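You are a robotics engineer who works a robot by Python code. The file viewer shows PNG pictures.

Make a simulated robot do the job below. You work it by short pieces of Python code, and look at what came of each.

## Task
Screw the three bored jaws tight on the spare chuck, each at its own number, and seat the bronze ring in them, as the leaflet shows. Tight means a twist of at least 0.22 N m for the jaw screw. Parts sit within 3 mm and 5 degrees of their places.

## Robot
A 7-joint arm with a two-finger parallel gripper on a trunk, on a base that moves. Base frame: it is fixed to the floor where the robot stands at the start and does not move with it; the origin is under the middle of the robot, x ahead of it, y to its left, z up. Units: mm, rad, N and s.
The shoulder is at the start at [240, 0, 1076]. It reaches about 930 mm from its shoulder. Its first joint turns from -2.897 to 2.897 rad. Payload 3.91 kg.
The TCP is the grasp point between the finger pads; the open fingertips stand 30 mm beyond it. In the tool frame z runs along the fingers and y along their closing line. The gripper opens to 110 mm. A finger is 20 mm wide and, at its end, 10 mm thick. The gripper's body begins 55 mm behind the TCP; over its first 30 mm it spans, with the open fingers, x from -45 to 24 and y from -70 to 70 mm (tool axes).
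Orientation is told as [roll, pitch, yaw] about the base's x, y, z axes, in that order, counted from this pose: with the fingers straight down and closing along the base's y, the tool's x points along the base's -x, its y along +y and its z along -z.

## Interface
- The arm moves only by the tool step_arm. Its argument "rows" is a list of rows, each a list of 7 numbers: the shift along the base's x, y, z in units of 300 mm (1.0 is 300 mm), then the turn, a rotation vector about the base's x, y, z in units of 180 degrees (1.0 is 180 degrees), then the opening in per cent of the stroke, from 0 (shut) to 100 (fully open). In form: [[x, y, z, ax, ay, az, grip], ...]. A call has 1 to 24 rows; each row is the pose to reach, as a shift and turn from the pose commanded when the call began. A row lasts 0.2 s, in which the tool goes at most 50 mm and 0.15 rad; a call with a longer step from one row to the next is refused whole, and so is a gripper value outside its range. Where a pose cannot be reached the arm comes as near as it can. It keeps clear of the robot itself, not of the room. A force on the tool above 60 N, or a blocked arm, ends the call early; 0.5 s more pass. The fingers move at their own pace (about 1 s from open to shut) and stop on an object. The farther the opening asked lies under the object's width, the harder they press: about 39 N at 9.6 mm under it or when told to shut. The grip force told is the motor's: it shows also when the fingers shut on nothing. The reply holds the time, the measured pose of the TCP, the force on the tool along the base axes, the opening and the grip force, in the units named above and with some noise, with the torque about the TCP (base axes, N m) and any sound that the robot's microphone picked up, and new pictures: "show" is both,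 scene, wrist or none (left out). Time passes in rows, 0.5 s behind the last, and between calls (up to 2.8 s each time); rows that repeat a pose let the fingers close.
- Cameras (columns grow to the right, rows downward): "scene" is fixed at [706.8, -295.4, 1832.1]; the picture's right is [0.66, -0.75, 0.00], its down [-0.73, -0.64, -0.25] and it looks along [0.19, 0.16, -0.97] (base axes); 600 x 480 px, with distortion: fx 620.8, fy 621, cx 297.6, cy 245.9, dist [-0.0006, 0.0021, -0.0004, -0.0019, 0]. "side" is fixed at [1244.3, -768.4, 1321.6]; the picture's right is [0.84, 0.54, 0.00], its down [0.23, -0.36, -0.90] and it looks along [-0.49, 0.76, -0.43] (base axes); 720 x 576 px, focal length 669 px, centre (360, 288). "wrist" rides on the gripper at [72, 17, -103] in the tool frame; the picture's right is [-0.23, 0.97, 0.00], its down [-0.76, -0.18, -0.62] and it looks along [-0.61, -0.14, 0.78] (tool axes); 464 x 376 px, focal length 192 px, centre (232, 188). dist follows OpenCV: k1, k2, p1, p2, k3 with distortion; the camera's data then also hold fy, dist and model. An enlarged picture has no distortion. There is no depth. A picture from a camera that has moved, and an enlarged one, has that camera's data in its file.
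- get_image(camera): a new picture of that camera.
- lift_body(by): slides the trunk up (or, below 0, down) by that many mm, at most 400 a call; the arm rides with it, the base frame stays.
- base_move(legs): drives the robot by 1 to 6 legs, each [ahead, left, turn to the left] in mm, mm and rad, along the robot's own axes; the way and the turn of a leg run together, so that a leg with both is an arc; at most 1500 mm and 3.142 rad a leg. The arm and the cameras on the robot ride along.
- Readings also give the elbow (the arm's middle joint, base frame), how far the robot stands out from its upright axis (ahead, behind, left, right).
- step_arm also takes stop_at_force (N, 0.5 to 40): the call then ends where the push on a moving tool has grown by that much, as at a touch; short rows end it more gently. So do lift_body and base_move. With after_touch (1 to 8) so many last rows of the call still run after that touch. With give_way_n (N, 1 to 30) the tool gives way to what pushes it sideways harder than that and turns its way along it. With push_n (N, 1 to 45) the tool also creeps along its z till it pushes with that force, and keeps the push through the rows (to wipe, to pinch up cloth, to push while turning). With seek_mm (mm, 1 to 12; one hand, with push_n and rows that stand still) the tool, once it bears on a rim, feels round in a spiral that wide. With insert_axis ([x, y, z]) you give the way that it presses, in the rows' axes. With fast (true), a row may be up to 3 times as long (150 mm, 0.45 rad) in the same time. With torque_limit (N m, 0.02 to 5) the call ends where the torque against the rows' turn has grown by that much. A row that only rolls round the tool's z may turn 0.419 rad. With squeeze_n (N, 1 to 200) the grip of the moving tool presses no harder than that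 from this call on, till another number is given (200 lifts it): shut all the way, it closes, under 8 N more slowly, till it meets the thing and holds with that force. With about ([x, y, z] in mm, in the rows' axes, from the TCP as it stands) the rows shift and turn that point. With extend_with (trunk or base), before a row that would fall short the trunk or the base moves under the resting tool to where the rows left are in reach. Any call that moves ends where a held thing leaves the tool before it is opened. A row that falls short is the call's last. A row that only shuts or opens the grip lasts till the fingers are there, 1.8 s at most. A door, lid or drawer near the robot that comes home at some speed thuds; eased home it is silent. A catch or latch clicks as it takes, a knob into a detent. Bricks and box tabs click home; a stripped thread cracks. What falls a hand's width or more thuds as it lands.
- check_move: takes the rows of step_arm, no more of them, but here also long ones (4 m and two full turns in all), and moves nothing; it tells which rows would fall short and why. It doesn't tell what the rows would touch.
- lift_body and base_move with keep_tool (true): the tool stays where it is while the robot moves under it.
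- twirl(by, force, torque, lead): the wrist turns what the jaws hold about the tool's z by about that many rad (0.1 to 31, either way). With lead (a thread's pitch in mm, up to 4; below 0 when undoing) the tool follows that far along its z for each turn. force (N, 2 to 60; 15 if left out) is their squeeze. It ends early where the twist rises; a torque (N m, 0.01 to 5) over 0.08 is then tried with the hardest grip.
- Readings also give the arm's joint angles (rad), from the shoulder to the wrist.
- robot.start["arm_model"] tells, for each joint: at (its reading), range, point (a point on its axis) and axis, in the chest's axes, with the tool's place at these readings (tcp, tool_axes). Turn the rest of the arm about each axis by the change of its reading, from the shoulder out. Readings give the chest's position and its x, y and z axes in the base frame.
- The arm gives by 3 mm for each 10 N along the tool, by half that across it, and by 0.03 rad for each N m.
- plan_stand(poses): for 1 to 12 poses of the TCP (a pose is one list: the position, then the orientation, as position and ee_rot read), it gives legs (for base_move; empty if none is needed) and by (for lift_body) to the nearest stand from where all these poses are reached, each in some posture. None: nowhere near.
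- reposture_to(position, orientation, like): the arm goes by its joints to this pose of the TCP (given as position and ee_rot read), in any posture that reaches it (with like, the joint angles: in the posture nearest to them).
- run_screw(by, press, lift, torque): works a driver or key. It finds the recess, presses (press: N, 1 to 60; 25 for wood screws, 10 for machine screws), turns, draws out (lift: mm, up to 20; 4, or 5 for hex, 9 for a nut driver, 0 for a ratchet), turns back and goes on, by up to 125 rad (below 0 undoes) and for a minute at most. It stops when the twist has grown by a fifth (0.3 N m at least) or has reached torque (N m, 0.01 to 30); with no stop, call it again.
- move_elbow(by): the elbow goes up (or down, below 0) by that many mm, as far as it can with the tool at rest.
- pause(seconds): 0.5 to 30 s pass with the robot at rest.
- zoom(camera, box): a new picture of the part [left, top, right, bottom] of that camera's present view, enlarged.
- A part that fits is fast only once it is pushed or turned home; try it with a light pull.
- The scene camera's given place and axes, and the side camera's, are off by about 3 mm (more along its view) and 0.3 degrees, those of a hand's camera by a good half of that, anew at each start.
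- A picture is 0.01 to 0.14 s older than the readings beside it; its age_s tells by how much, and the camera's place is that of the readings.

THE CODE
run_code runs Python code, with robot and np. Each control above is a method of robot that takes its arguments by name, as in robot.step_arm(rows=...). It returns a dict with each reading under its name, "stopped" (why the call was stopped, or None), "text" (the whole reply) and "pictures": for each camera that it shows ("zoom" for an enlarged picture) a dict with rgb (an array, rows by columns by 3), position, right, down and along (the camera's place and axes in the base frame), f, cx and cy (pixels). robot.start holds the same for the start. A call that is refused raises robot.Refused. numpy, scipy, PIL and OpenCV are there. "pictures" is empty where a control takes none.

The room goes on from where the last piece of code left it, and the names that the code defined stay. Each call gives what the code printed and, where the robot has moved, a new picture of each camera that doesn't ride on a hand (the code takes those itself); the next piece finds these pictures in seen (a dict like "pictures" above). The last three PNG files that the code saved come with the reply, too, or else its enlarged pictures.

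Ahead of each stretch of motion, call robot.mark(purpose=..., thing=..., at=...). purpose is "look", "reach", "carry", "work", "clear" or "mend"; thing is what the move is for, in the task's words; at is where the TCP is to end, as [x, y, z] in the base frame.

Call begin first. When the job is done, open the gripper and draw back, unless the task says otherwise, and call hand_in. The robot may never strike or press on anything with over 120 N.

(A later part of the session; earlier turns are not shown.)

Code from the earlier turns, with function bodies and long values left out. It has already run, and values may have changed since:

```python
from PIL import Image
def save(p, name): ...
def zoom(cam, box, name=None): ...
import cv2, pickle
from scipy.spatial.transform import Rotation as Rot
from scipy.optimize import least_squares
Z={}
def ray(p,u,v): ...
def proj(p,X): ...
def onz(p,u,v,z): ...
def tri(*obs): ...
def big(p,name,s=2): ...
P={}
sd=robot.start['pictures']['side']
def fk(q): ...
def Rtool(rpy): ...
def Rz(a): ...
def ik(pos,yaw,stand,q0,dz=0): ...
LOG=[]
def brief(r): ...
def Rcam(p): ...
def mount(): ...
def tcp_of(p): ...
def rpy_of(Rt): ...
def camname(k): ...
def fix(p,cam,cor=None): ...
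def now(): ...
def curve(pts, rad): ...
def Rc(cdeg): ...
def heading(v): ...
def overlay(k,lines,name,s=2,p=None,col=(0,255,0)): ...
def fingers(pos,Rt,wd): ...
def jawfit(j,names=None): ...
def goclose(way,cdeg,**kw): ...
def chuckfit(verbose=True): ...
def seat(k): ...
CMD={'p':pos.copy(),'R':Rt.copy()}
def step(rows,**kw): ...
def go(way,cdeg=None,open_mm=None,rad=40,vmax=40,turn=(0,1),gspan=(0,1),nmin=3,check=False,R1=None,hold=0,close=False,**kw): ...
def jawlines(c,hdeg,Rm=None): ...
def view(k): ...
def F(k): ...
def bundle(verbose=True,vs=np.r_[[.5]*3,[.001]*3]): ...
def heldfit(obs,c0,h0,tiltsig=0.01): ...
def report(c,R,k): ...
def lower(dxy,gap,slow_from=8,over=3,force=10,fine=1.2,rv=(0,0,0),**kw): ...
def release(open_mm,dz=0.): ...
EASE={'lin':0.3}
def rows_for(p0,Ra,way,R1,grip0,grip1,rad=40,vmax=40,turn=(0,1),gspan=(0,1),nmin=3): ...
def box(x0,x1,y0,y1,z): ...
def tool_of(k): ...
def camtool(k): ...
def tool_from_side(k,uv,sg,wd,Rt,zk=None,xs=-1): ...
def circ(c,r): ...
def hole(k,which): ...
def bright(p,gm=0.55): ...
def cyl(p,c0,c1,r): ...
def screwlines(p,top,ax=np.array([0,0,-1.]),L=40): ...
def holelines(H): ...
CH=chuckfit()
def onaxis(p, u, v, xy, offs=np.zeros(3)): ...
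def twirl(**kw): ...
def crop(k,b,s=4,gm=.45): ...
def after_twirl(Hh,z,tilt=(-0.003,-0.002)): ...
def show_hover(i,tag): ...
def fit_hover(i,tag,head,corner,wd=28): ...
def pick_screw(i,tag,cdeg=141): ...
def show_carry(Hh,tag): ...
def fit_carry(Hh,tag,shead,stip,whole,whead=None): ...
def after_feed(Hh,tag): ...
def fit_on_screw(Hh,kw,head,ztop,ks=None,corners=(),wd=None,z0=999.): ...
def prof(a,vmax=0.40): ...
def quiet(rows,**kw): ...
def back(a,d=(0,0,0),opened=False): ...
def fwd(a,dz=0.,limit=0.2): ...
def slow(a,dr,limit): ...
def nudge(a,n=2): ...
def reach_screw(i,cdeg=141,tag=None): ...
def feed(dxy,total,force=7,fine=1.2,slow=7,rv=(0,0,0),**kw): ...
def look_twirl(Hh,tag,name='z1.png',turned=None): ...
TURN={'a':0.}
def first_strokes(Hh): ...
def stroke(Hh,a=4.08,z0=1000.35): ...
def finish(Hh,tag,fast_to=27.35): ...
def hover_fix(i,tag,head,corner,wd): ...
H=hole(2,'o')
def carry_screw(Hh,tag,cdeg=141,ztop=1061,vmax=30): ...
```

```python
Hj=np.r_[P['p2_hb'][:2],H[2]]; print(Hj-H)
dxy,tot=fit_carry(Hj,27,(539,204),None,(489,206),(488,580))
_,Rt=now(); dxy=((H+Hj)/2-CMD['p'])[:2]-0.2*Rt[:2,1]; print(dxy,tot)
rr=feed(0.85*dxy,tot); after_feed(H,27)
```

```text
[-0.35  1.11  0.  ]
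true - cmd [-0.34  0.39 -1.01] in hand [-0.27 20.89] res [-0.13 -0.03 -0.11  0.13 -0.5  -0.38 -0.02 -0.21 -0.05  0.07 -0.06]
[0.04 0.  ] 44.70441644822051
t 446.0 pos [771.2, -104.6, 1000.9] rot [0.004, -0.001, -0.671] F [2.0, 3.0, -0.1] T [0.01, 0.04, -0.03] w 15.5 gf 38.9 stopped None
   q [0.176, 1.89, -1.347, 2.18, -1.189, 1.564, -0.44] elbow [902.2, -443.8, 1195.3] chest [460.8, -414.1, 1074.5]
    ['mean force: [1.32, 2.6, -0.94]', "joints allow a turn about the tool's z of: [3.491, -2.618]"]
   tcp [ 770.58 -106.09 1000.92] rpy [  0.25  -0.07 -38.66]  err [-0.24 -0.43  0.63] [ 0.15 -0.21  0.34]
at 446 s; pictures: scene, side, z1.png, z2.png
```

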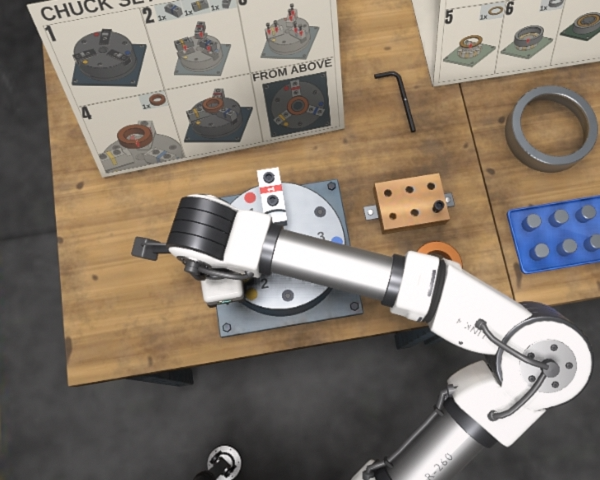

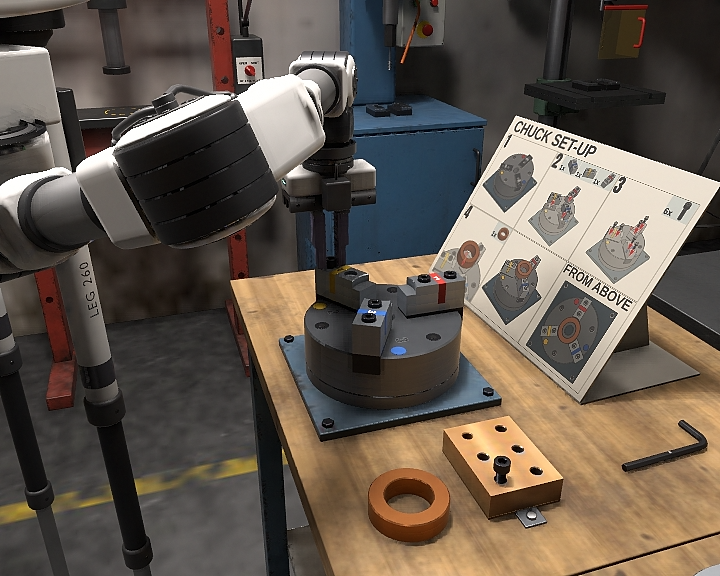

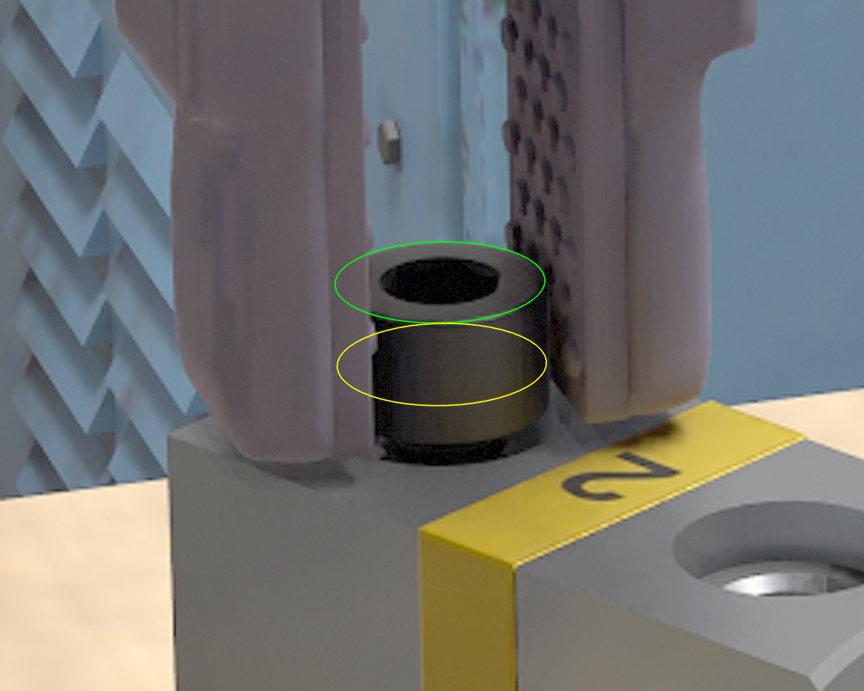

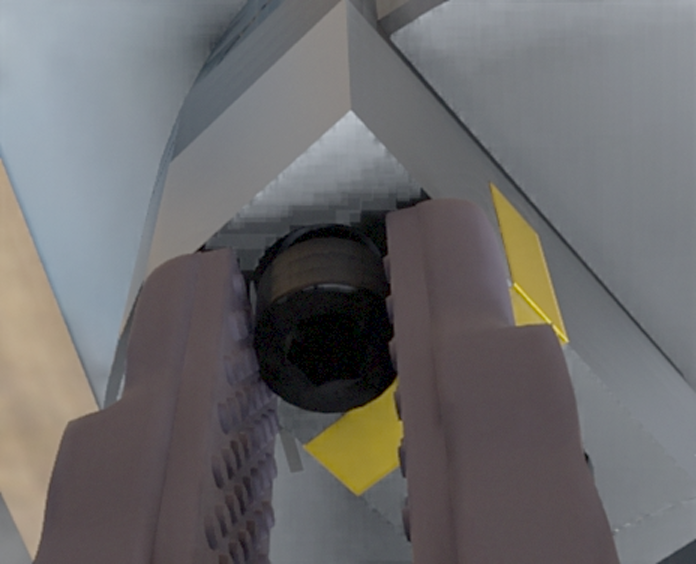

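```python
CMD['p']+=np.array([-0.1,-0.3,0.7])
def first_strokes(Hh,extra=0.):
    robot.mark(purpose='work',thing='jaw screw',at=[float(Hh[0]),float(Hh[1]),999.5])
    q7=LOG[-1]['joint angles'][6]; a=2.04-q7; pr=prof(a)
    rr=quiet([[0,0,(-t_*0.2387-extra*min(1,(i+1)/2))/300,0,0,-t_/np.pi,0.] for i,t_ in enumerate(pr)],torque_limit=0.2); TURN['a']=a
    assert rr['stopped'] is None
    stroke(Hh)
first_strokes(H,extra=0.6); print(TURN); look_twirl(H,'27a',turned=TURN['a'])
```

```text
t 448.0 [770.8, -105.3, 999.4] [0.003, 0.0, 3.124] F [-0.4, 1.0, -0.8] T [0.03, 0.0, 0.01] w 15.5 q7 2.044  []
t 452.2 [770.8, -105.7, 999.0] [0.006, -0.001, 0.925] F [-1.7, 1.2, 0.4] T [0.02, 0.08, 0.02] w 15.4 q7 -1.984  []
t 455.0 [771.1, -106.1, 998.2] [-0.003, 0.001, 3.125] F [-2.4, 2.4, 0.8] T [0.01, 0.06, 0.03] w 15.4 q7 2.047  []
{'a': 6.5600000000000005}
at 455 s; pictures: scene, side, z1.png
```

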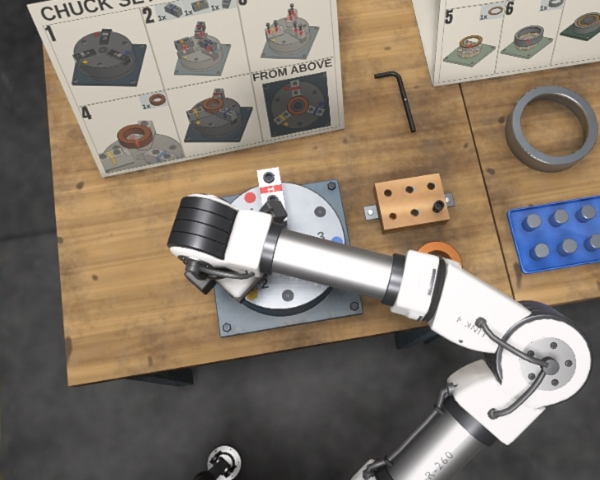

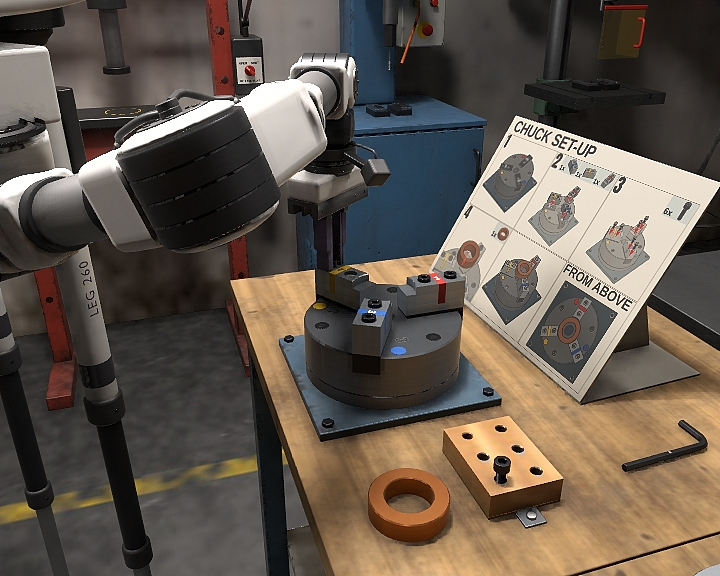

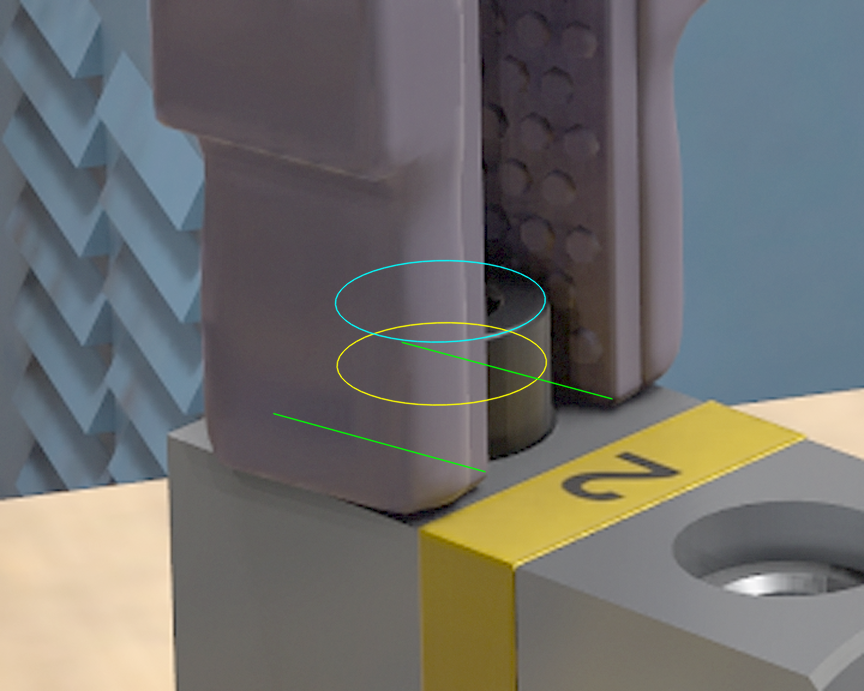

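```python
CMD['p']+=np.array([0.25,-0.25,-0.35])
finish(H,'27b')
```

```text
t 459.6 [770.3, -105.5, 1000.6] [0.005, -0.004, 0.925] F [-0.8, 0.6, -0.4] T [0.03, 0.03, 0.0] w 14.9 q7 -1.988  []
t 462.4 [771.3, -105.1, 999.5] [-0.002, 0.0, 3.123] F [-1.4, 2.5, 0.1] T [0.0, 0.01, 0.03] w 14.8 q7 2.046  []
t 466.6 [771.0, -105.5, 1000.0] [0.005, -0.004, 0.926] F [-2.0, 1.7, -0.5] T [0.02, 0.03, 0.05] w 14.5 q7 -1.99  []
t 469.4 [771.6, -105.0, 999.1] [-0.003, 0.001, 3.125] F [2.1, 2.6, 0.7] T [0.06, -0.03, 0.0] w 14.5 q7 2.04  []
t 473.6 [770.9, -105.0, 1000.1] [0.005, -0.001, 0.927] F [-1.0, 0.2, 0.1] T [0.05, 0.02, -0.01] w 13.5 q7 -1.991  []
t 476.4 [771.6, -106.4, 999.6] [0.002, -0.006, 3.125] F [-1.0, 1.1, 0.1] T [0.07, -0.07, 0.03] w 13.4 q7 2.037  []
t 480.6 [770.3, -106.2, 1001.6] [0.007, -0.003, 0.923] F [-2.9, 2.9, -0.1] T [0.05, 0.07, 0.06] w 13.4 q7 -1.986  []
t 483.4 [771.3, -105.0, 999.4] [0.001, -0.003, 3.122] F [-1.5, 2.0, 2.1] T [-0.02, 0.0, 0.02] w 13.4 q7 2.039  []
t 487.6 [770.8, -106.2, 999.8] [0.005, -0.002, 0.924] F [-3.5, 0.7, 0.1] T [0.05, 0.03, 0.0] w 13.4 q7 -1.99  []
t 490.4 [770.9, -104.2, 1000.2] [-0.001, -0.002, 3.127] F [-0.8, 1.2, -0.2] T [0.05, 0.03, -0.03] w 13.4 q7 2.03  []
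t 494.4 [770.9, -103.9, 1000.6] [0.006, -0.002, 0.872] F [-2.6, 3.1, 0.7] T [0.11, 0.08, 0.0] w 13.4 q7 -1.948  []
t 498.4 [770.9, -104.5, 1000.4] [0.006, 0.002, -0.272] F [-0.8, -0.9, 0.4] T [0.02, -0.02, -0.11] w 13.4 q7 -0.857 stopped in row 18: the torque grew by the amount asked; the commanded pose is now the measured one []
seat at 28.101940499486098
t 499.2 [770.9, -104.5, 1000.4] [0.004, -0.001, -0.364] F [0.6, 0.1, -0.7] T [-0.07, -0.01, 0.3] w 13.5 q7 -0.747  []
t 499.9 [770.9, -104.5, 1000.4] [0.004, -0.001, -0.407] F [-0.6, 2.5, 0.6] T [0.05, 0.02, 0.37] w 13.6 q7 -0.703  []
total 28.261940499486098 twist 0.37
at 500 s; pictures: scene, side, z1.png
```

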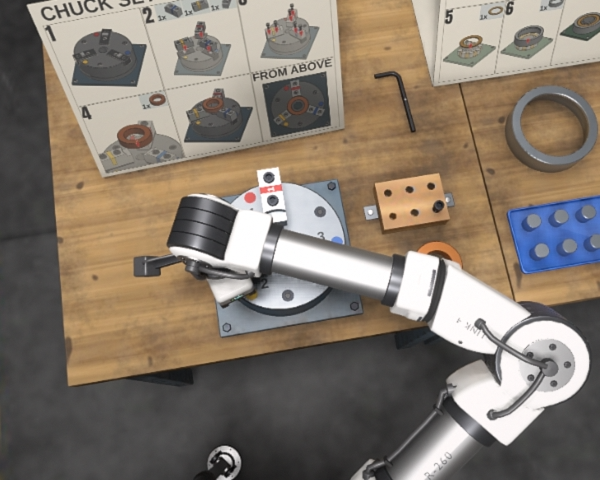

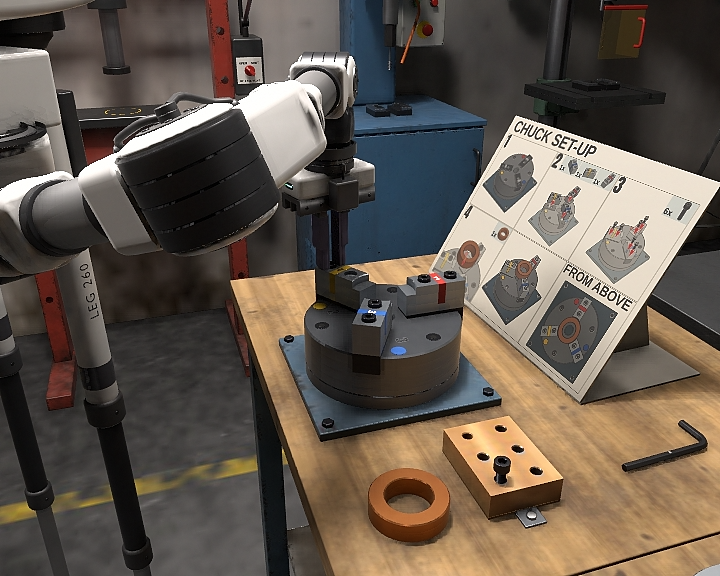

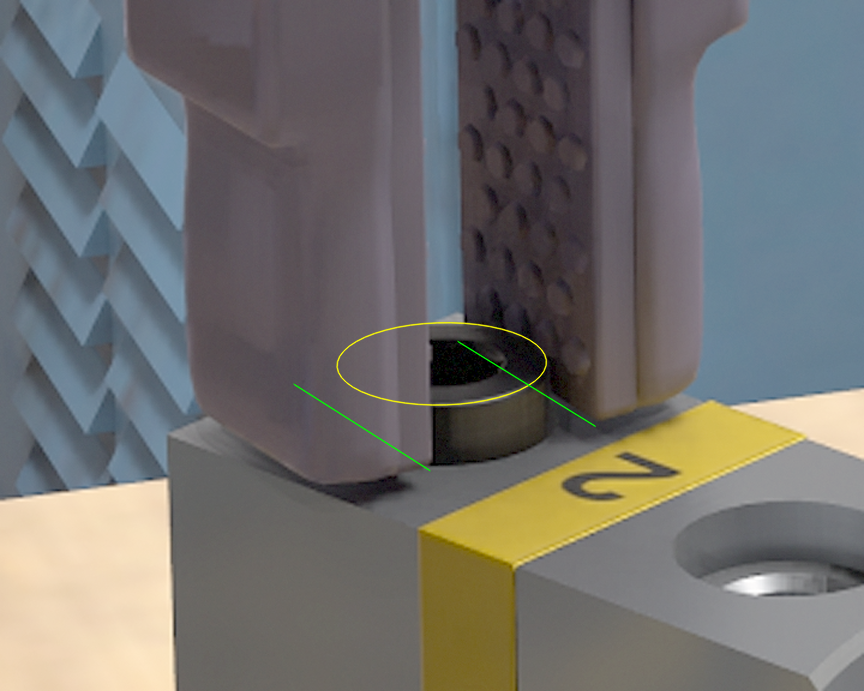

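```python
CMD['p']+=np.array([0,0.5,0.5])
rr=reach_screw(5,tag=28); show_hover(5,28)
```

```text
t 500.6 [771.1, -104.7, 1000.4] [0.003, -0.002, -0.418] F [0.2, -1.0, 0.2] T [0.0, -0.02, 0.0] w 22.6 q7 -0.695  ['mean force: [-0.34, 0.69, -0.04]']
t 505.1 pos [1081.8, -263.3, 932.0] rot [0.005, -0.001, -0.671] F [-0.2, 0.1, -0.3] T [0.02, -0.02, 0.02] w 27.5 gf 0.1 stopped None
   q [0.525, 1.679, -1.506, 1.623, -1.459, 1.625, -1.374] elbow [888.7, -565.2, 1109.3] chest [460.9, -415.0, 1071.9]
    ['mean force: [0.33, -0.26, -0.36]', "joints allow a turn about the tool's z of: [4.538, -1.571]"]
   tcp [1081.63 -262.82  931.55] rpy [  0.21  -0.01 -38.58]  err [ 0.12 -0.4  -1.45] [ 0.16 -0.14  0.42]
expected head centre px [442.82 382.14] finger R corner [711.79 457.47]
at 505 s; pictures: scene, side, z1.png, z2.png
```

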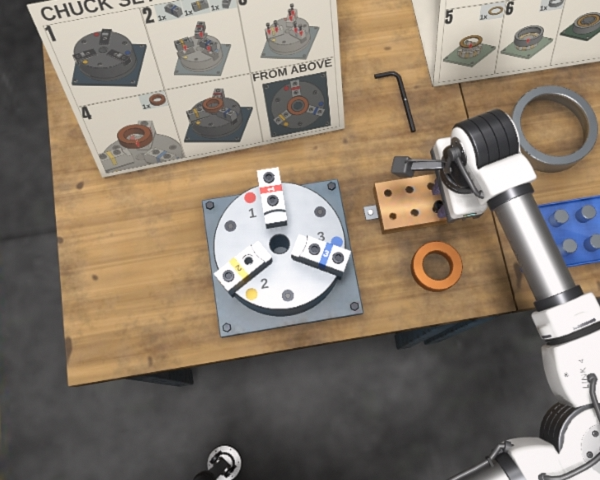

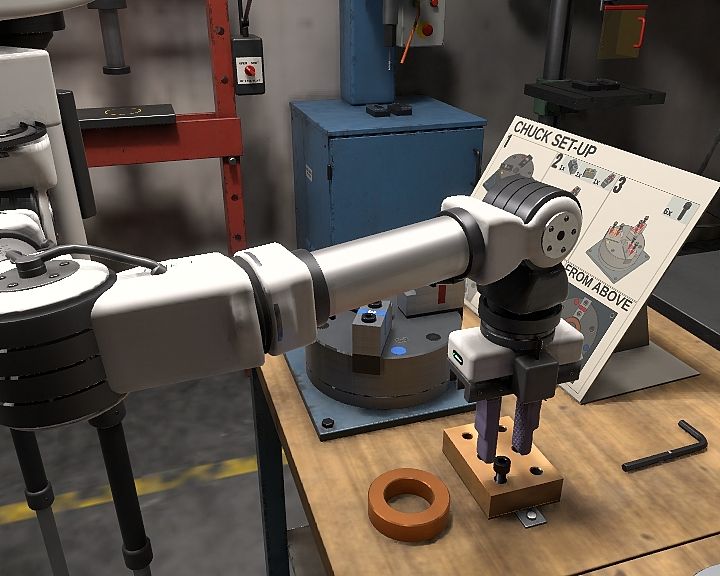

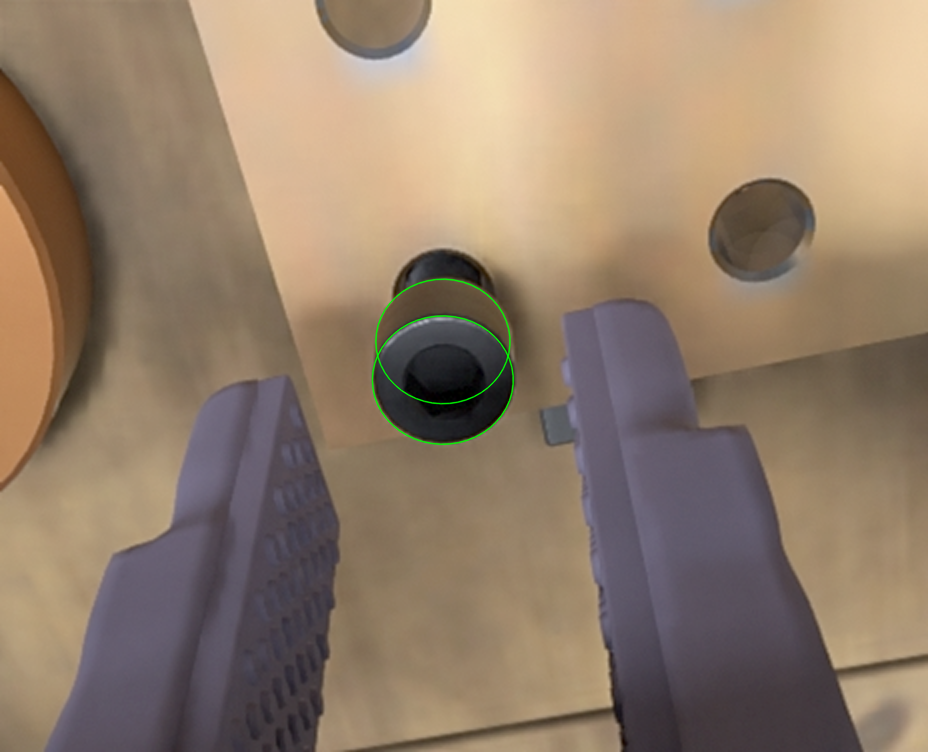

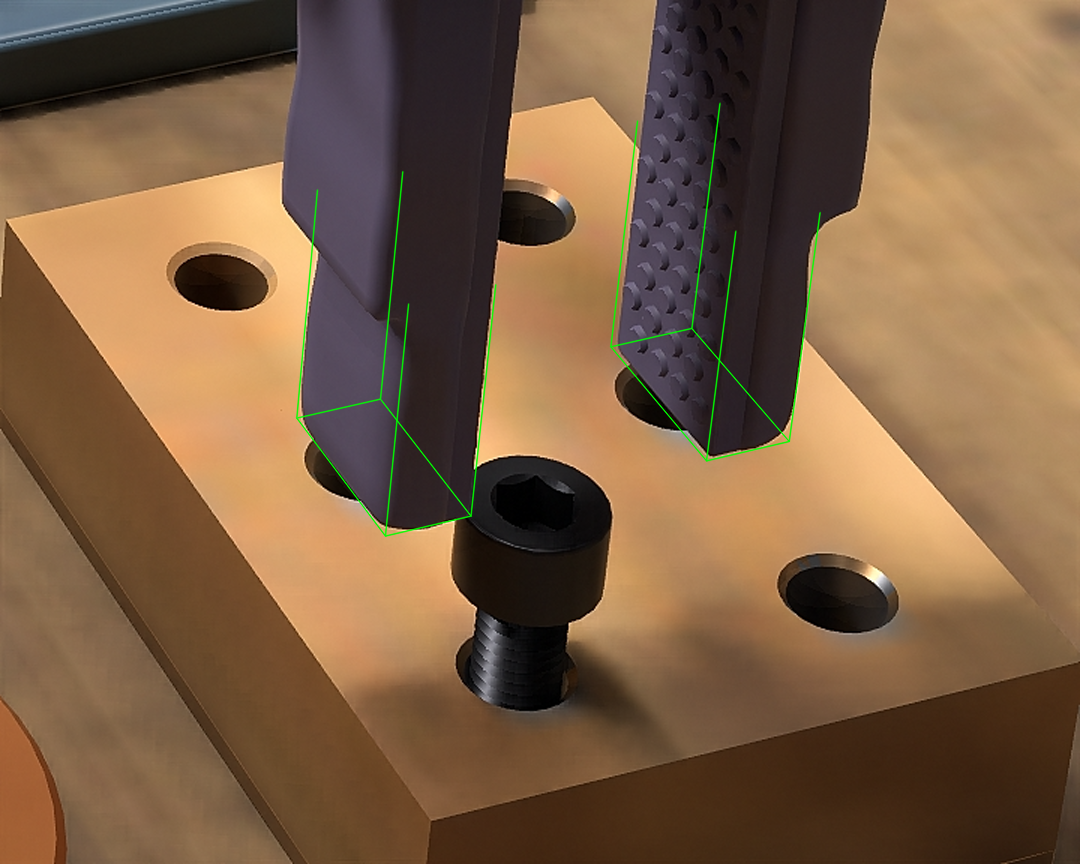

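```python
hover_fix(5,28,(445,381),(711,455),27.6)
rr=pick_screw(5,28)
H=hole(2,'i')
rr=carry_screw(H,28,vmax=36); show_carry(H,28)
```

```text
true - cmd [-0.09 -0.19  0.28] res [-0.9  -0.26 -0.03 -0.06  0.19 -0.64  0.05]
t 507.0 pos [1082.2, -261.7, 913.2] rot [0.005, -0.001, -0.671] F [-0.4, 0.3, 0.3] T [0.01, -0.01, 0.05] w 15.5 gf 38.9 stopped None
   q [0.524, 1.656, -1.532, 1.63, -1.484, 1.6, -1.37] elbow [890.2, -568.9, 1100.4] chest [460.9, -415.0, 1071.9]
    ['mean force: [0.03, 0.15, -0.05]', "joints allow a turn about the tool's z of: [4.538, -1.571]"]
   tcp [1081.26 -262.05  913.41] rpy [  0.01  -0.09 -38.54]  err [-0.25  0.37 -1.34] [-0.05 -0.08  0.46]
t 511.5 pos [806.5, -112.0, 1043.9] rot [0.005, -0.001, -0.671] F [-0.5, -0.5, -0.8] T [0.01, -0.01, -0.04] w 15.5 gf 38.9 stopped None
   q [0.237, 1.951, -1.286, 2.068, -1.105, 1.621, -0.579] elbow [887.8, -462.4, 1213.8] chest [460.9, -415.0, 1072.7]
    ['mean force: [0.21, 0.22, -0.36]', "joints allow a turn about the tool's z of: [3.665, -2.443]"]
   tcp [ 806.29 -112.48 1046.21] rpy [  0.17   0.03 -38.51]  err [-0.36 -0.59  0.21] [ 0.15 -0.08  0.49]
side: head [543.26 191.99] tip [547.47 574.09]  wrist: head [487.19 576.24] tip [488.03 270.21] hole floor [485.71 210.14]
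at 512 s; pictures: scene, side, z1.png, z2.png
```

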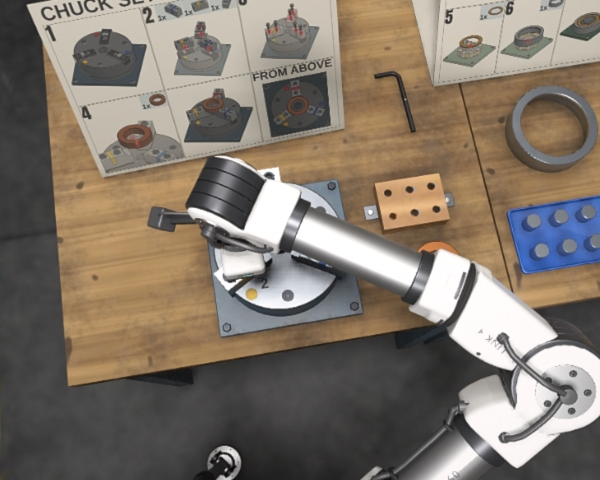

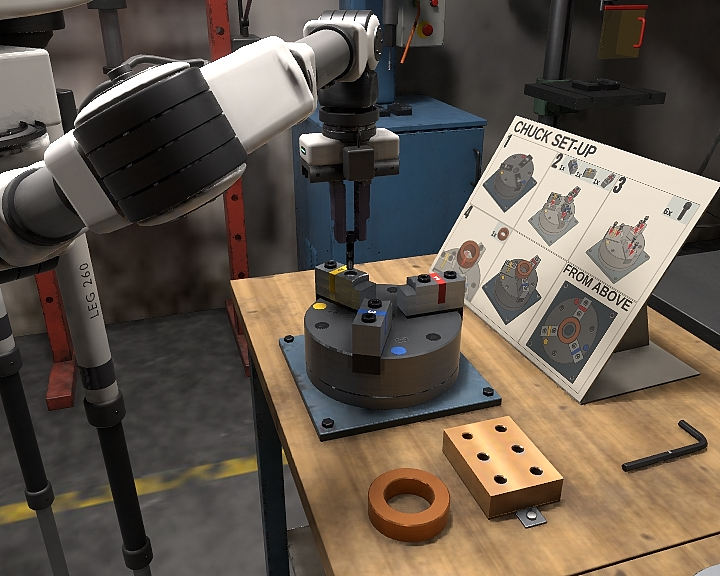

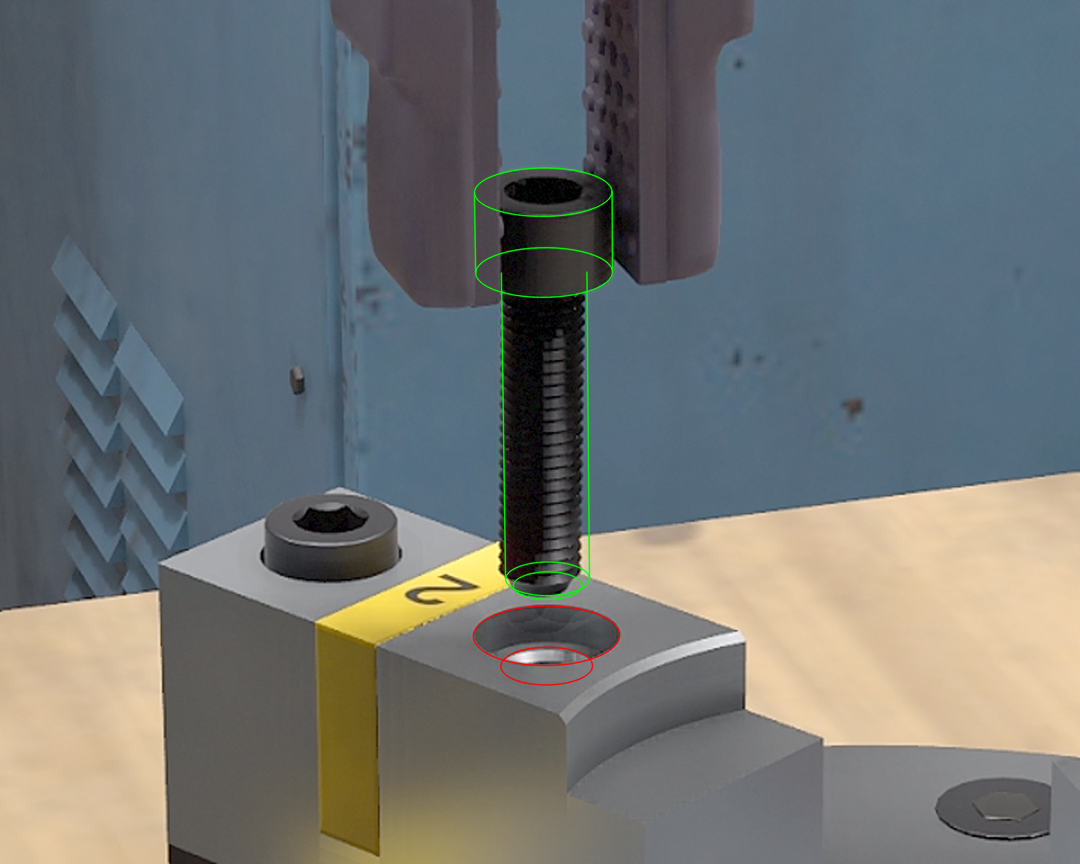

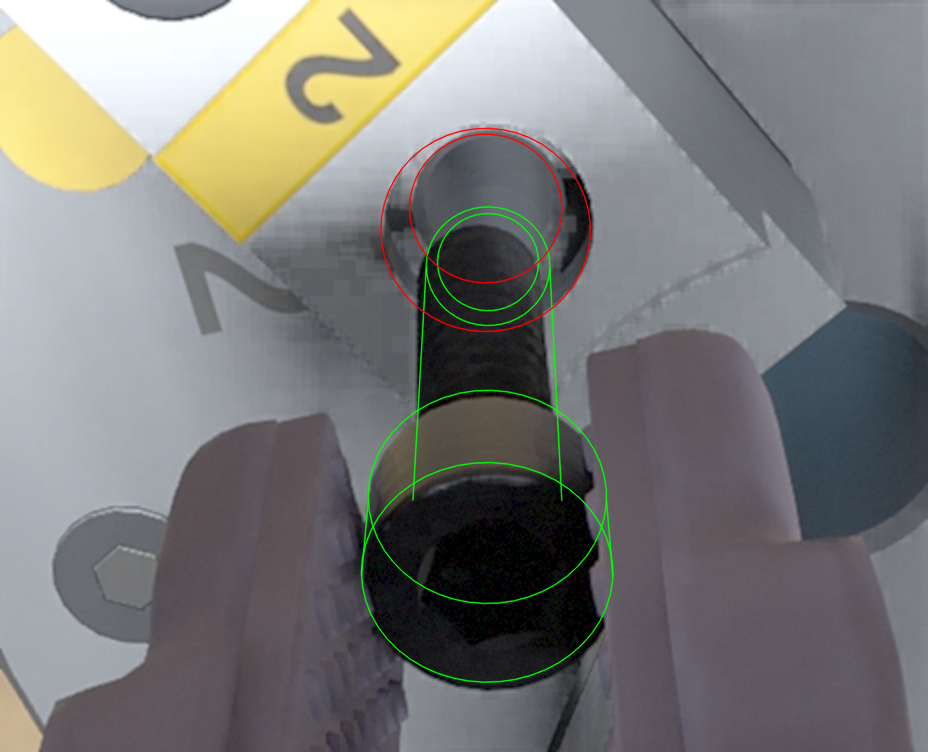

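```python
dxy,tot=fit_carry(H,28,(543,191),None,(488,205),(487,582))
_,Rt=now(); dxy=(H-CMD['p'])[:2]+0.25*Rt[:2,1]+0.35*Rt[:2,0]; print(dxy,tot)
rr=feed(0.85*dxy,tot+0.3); after_feed(H,28)
```

```text
true - cmd [ 0.1  -0.43  0.15] in hand [-0.27 20.68] res [-0.12  0.    0.03 -0.14  0.08 -0.38 -0.44 -0.18  0.01  0.58 -0.21]
[-0.21  0.84] 46.06960879234282
t 515.3 pos [806.7, -111.6, 998.8] rot [0.005, 0.001, -0.671] F [0.2, 0.5, 1.4] T [0.06, 0.01, 0.01] w 15.5 gf 38.7 stopped None
   q [0.232, 1.904, -1.372, 2.124, -1.189, 1.553, -0.557] elbow [894.2, -464.5, 1195.8] chest [460.0, -414.7, 1072.1]
    ['mean force: [-0.65, 0.32, 1.15]', "joints allow a turn about the tool's z of: [3.665, -2.443]"]
   tcp [ 806.38 -110.94  999.73] rpy [  0.2    0.09 -38.48]  err [-0.19  0.65 -0.05] [ 0.21 -0.06  0.52]
at 515 s; pictures: scene, side, z1.png, z2.png
```

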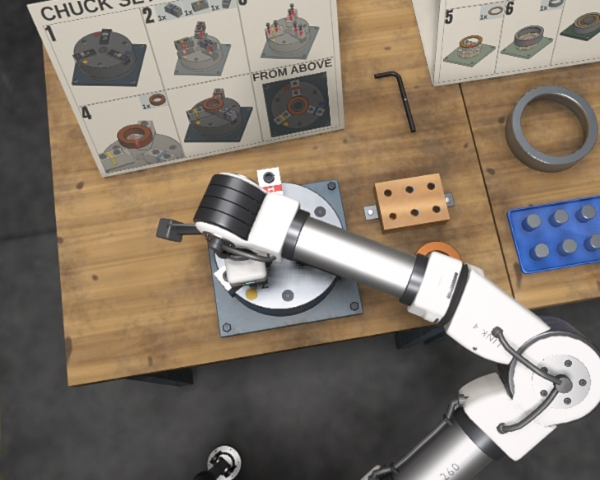

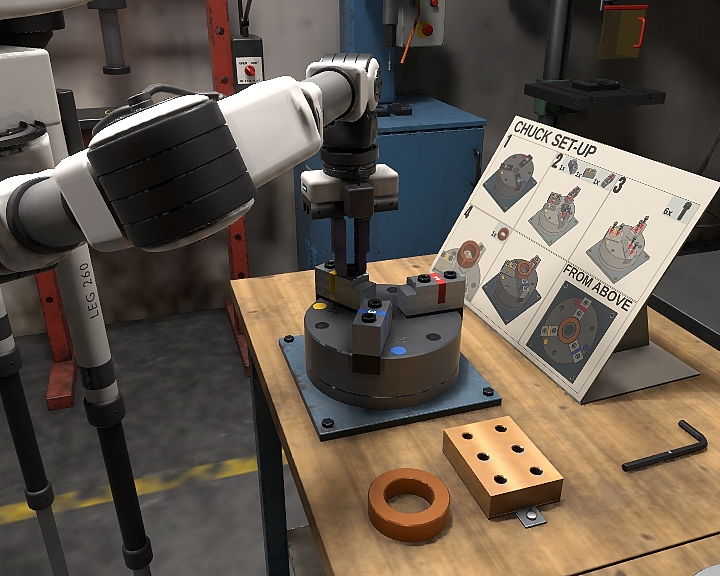

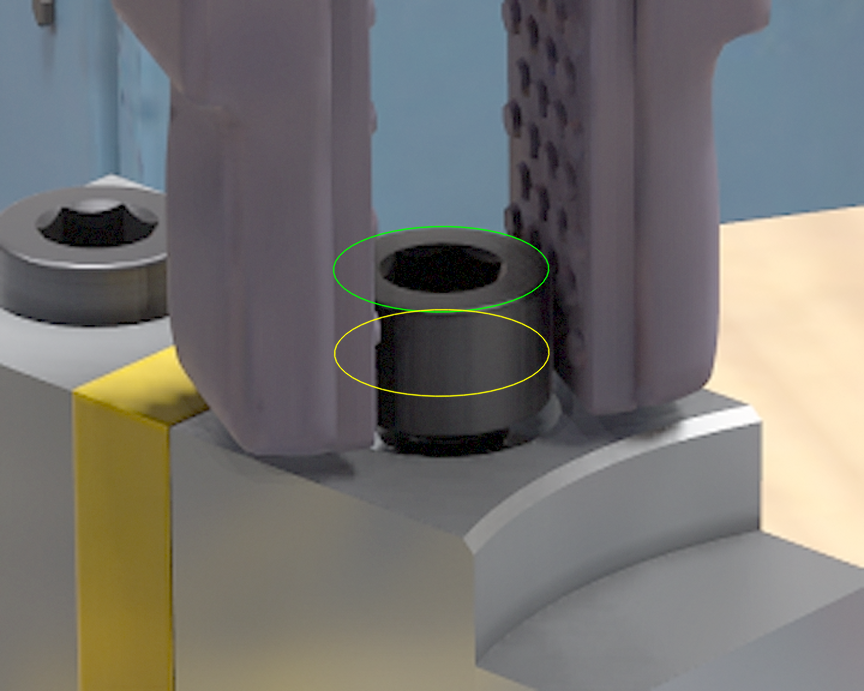

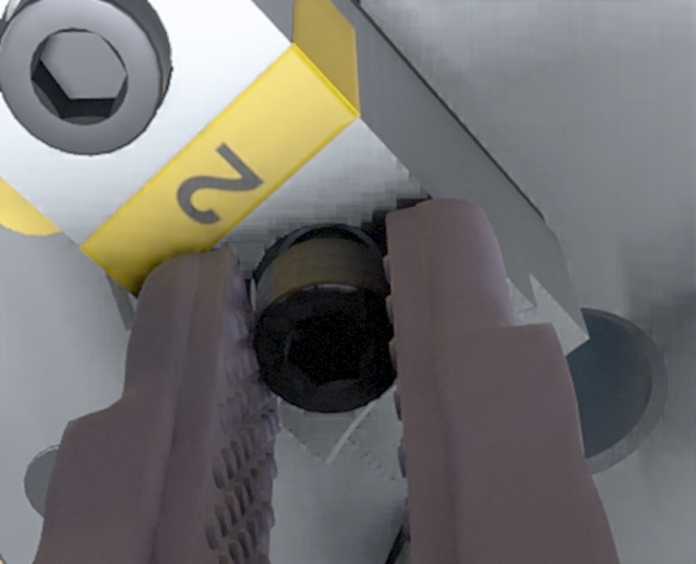

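```python
CMD['p']+=np.array([0.0,-0.2,0.35])
first_strokes(H); print(TURN); look_twirl(H,'28a',turned=TURN['a'])
```

```text
t 517.3 [806.9, -112.3, 998.6] [0.005, -0.001, 3.011] F [-3.2, -2.1, 3.8] T [0.01, -0.02, 0.02] w 15.5 q7 2.04  []
t 521.9 [806.6, -112.4, 999.7] [0.003, 0.0, 0.805] F [-0.1, 0.4, -0.7] T [0.01, 0.0, 0.02] w 15.4 q7 -1.979  []
t 524.7 [806.8, -111.0, 997.9] [0.0, 0.001, 3.009] F [-0.8, 1.8, -0.2] T [-0.02, 0.01, 0.0] w 15.4 q7 2.051  []
{'a': 6.677}
at 525 s; pictures: scene, side, z1.png
```

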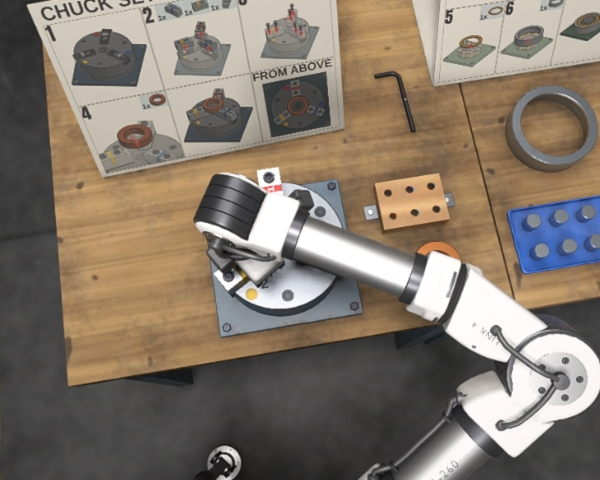

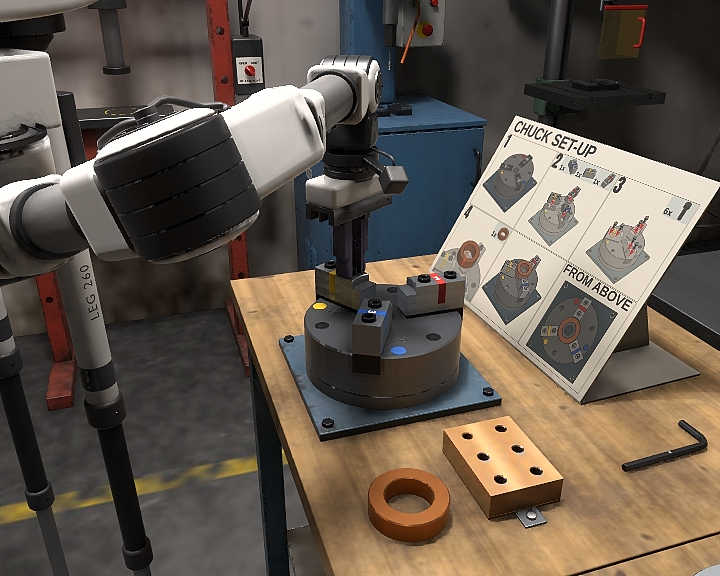

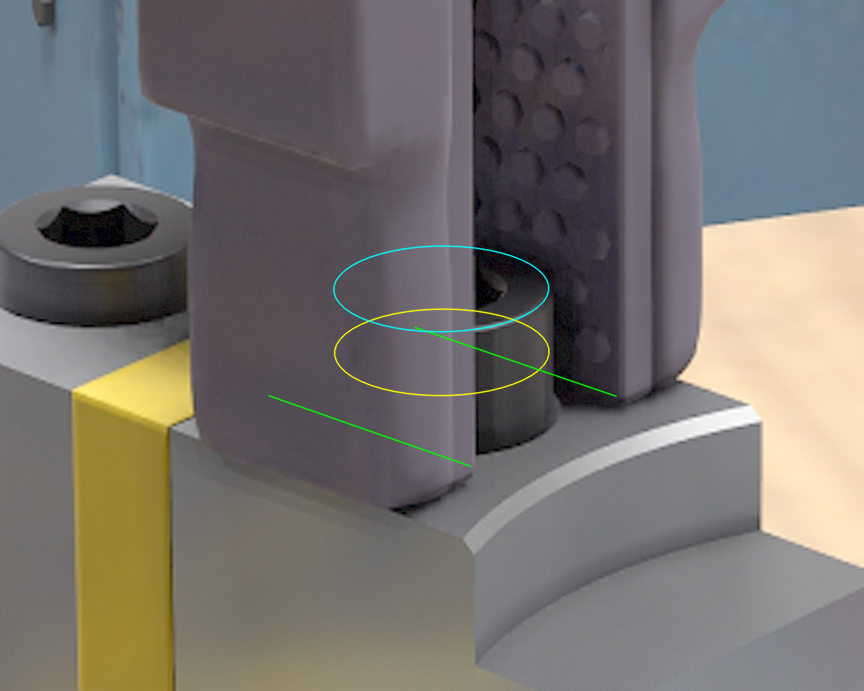

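```python
CMD['p']+=np.array([0.05,-0.1,-0.45])
finish(H,'28b')
```

```text
t 528.9 [807.3, -111.2, 999.7] [0.005, -0.003, 0.808] F [-0.1, 0.0, -0.1] T [0.05, 0.01, 0.0] w 15.2 q7 -1.988  []
t 531.7 [806.4, -111.1, 998.4] [0.003, -0.005, 3.014] F [-4.2, 0.1, -0.7] T [0.02, 0.1, 0.03] w 14.8 q7 2.039  []
t 535.7 [807.0, -111.9, 999.8] [0.005, 0.001, 0.81] F [-2.6, -0.1, 0.2] T [-0.04, 0.08, 0.04] w 14.5 q7 -1.998  []
t 538.5 [806.7, -111.4, 998.2] [-0.001, 0.002, 3.012] F [-1.6, 1.0, 0.4] T [0.01, -0.03, -0.01] w 14.5 q7 2.042  []
t 542.9 [808.1, -112.2, 1000.3] [0.005, -0.001, 0.808] F [-2.9, 1.4, 0.7] T [0.02, 0.07, 0.0] w 13.2 q7 -1.977  []
t 545.8 [806.2, -111.4, 999.3] [0.004, -0.008, 3.006] F [-3.3, 0.5, 0.7] T [-0.01, 0.05, 0.01] w 13.1 q7 2.042  []
t 549.9 [807.1, -110.8, 999.1] [0.002, 0.001, 0.809] F [0.7, 0.4, 0.7] T [-0.01, 0.0, 0.02] w 13.1 q7 -1.979  []
t 552.9 [806.8, -111.9, 998.2] [0.003, 0.0, 3.006] F [-3.4, 0.2, -0.5] T [0.08, 0.07, 0.0] w 13.1 q7 2.047  []
t 557.1 [806.8, -110.9, 999.3] [0.006, 0.001, 0.805] F [-2.3, 0.2, -0.3] T [0.01, 0.01, 0.01] w 13.2 q7 -1.984  []
t 559.9 [806.7, -110.9, 998.1] [0.002, -0.005, 3.01] F [-4.5, 0.8, 0.7] T [0.04, 0.03, 0.02] w 13.1 q7 2.046  []
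t 564.5 [807.0, -110.9, 997.7] [0.006, -0.001, 0.77] F [0.4, 0.7, -0.4] T [0.0, 0.0, -0.03] w 13.2 q7 -1.951  []
t 568.2 [807.2, -111.1, 997.6] [-0.001, 0.0, -0.27] F [0.1, -0.4, 0.2] T [0.07, -0.01, -0.13] w 13.1 q7 -0.96 stopped in row 16: the torque grew by the amount asked; the commanded pose is now the measured one []
seat at 28.11951716548159
t 569.0 [807.0, -111.1, 997.6] [0.0, -0.001, -0.363] F [-0.1, 0.0, 0.6] T [0.0, -0.04, 0.32] w 13.2 q7 -0.871  []
t 569.7 [807.0, -111.1, 997.6] [0.0, -0.001, -0.41] F [0.2, -0.7, 1.1] T [0.03, -0.05, 0.33] w 13.3 q7 -0.805  []
total 28.27951716548159 twist 0.33
at 570 s; pictures: scene, side, z1.png
```

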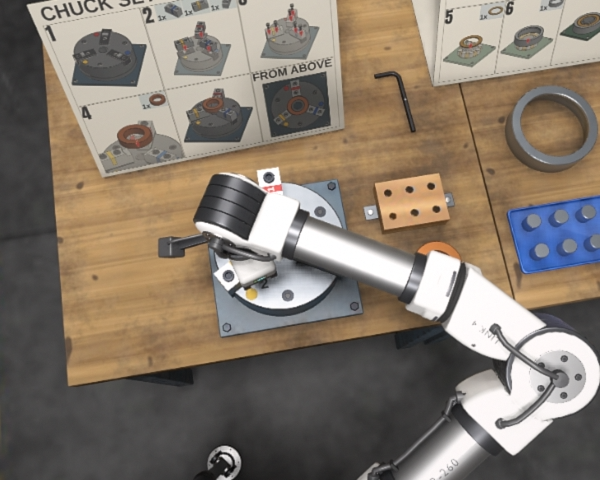

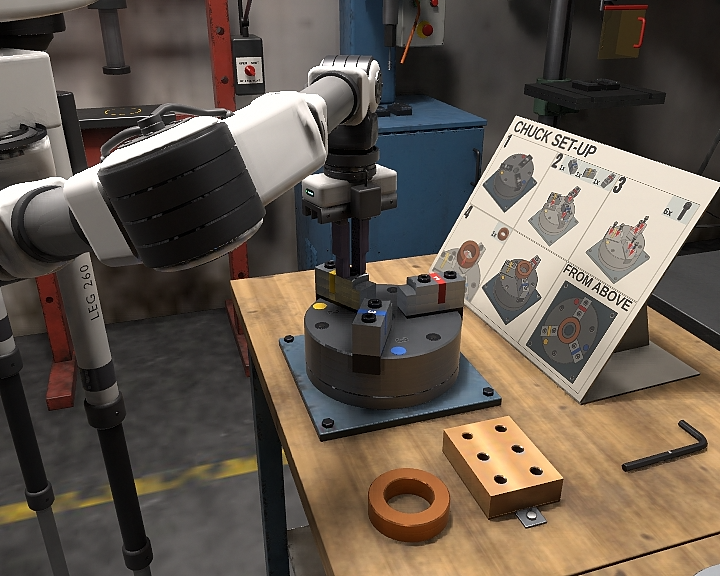

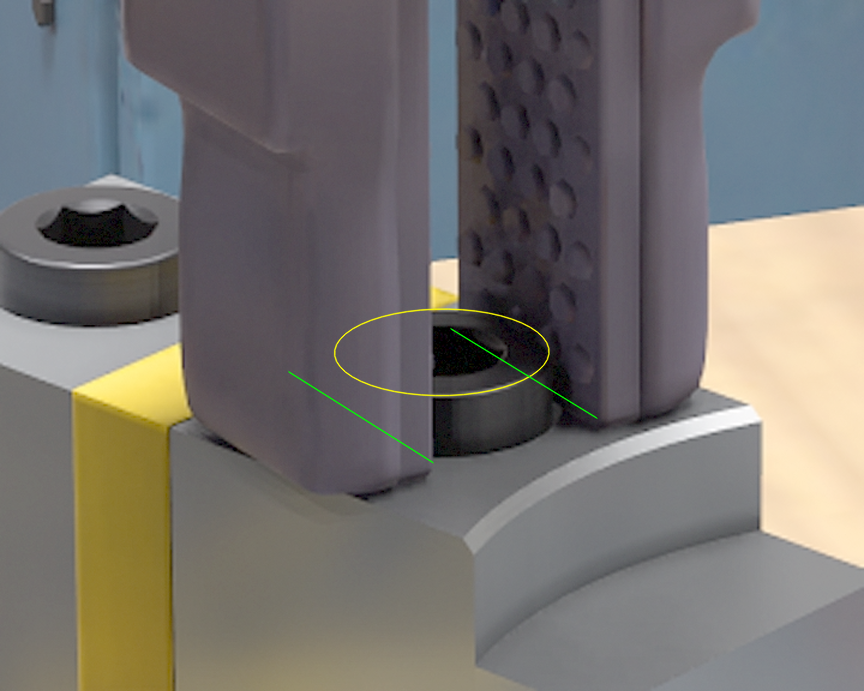

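```python
def rectify(k,c,half=7,n=280,gm=.45):
    Fs=F(k); g_=np.linspace(-half,half,n); X,Y=np.meshgrid(g_,-g_)
    uv=proj(Fs,np.stack([c[0]+X,c[1]+Y,c[2]+0*X],-1))-0.5
    return cv2.remap(bright(Fs,gm)['rgb'],uv[...,0].astype(np.float32),uv[...,1].astype(np.float32),cv2.INTER_CUBIC)
def sidezoom(k,X,hw=20):
    uv=proj(F('sd_i0') | dict(f=sd['f'],cx=sd['cx'],cy=sd['cy']),X); u0,v0=int(uv[0]),int(uv[1])
    ims=[zoom('side',[u0-hw,v0-int(hw*.8),u0+hw,v0+int(hw*.8)]) for _ in range(4)]
    Z[k]=ims[0]; Z[k]['rgb']=np.mean([i['rgb'] for i in ims],0).astype(np.uint8)
tiles=[]
for k,wch in ((3,'o'),(3,'i'),(1,'o'),(1,'i'),(2,'o')):
    X=hole(k,wch)+[0,0,4.9]; sidezoom(f'sd_x{k}{wch}',X); tiles.append(rectify(f'sd_x{k}{wch}',X))
blk=[rectify('sd_blk',P[f's{i}']) for i in (0,3,1,4,2)]
Image.fromarray(np.vstack([np.hstack(tiles),np.hstack(blk)])).save('z1.png')
```

```text
at 570 s; pictures: z1.png
```

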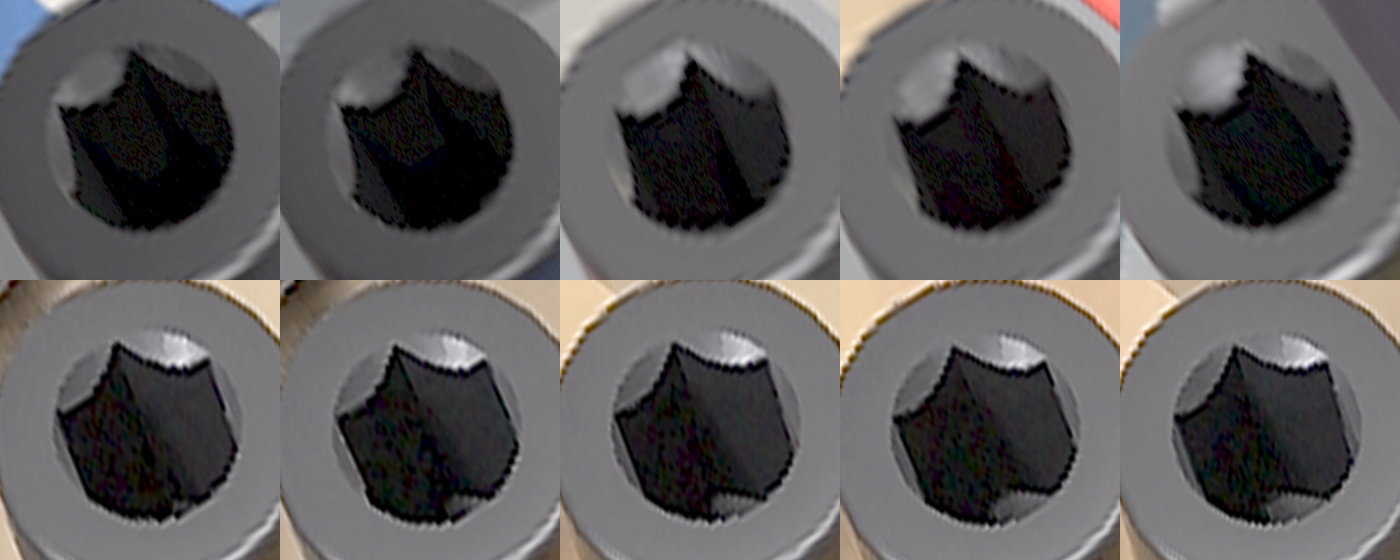

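```python
def dist_to_curve(p,L,pts):
    uv=proj(p,L); out=[]
    for q_ in pts:
        a=uv[:-1];b=uv[1:];d=b-a;tt=np.clip(((q_-a)*d).sum(1)/(d*d).sum(1),0,1); e=a+tt[:,None]*d-q_; i=np.argmin((e*e).sum(1)); out.append(np.sign(d[i,0]*e[i,1]-d[i,1]*e[i,0])*np.linalg.norm(e[i]))
    return np.array(out)
t=np.linspace(0,2*np.pi,181)
obsR={'sc_ring':np.array([[300,97],[452,246],[310,384],[158,235]],float),'sd_ring':np.array([[340,71],[602,255],[355,422],[107,240]],float)}
obsB={'sd_ring':np.array([[355,518],[200,478],[500,487]],float),'sc_ring':np.array([[298,401],[142,252]],float)}
def fR(x): return np.concatenate([dist_to_curve(F(k),circ([x[0],x[1],x[2]],x[3]),v) for k,v in obsR.items()]+[dist_to_curve(F(k),circ([x[0],x[1],x[4]],x[3]),v) for k,v in obsB.items()])
sl=least_squares(fR,[*P['ring'],39,841]); print(sl.x,sl.fun); RG=sl.x
print('table',P['j2_bota'],P['j3_bot_bb'],P['j1_bot'])
overlay('sd_ring',[circ(RG[:3],RG[3]),circ([RG[0],RG[1],RG[4]],RG[3])],'z1.png',s=1.3)
Z['sd_ch']=zoom('side',[325,255,445,351])
L=[]
for rr_,c_ in ((39,(0,255,0)),(40,(255,0,0))): L.append((circ(CH[:3]+[0,0,28],rr_),c_))
overlay('sd_ch',L,'z2.png',s=1.5)
overlay('sc_p3',[(circ(CH[:3]+[0,0,38],39),(0,255,0)),(circ(CH[:3]+[0,0,38],40),(255,0,0)),(circ(CH[:3]+[0,0,28],39),(0,255,255))],'z3.png',s=1.8)
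```

```text
[1012.56 -322.43  862.01   39.74  841.68] [ 0.17  1.64  3.2   2.08 -1.   -1.34 -1.43 -0.49  1.42 -3.03  1.53 -0.44 -0.59]
table [636.64   3.06 841.61] [738.39  64.96 841.8 ] [969.15 -37.7  840.9 ]
at 570 s; pictures: z1.png, z2.png, z3.png
```

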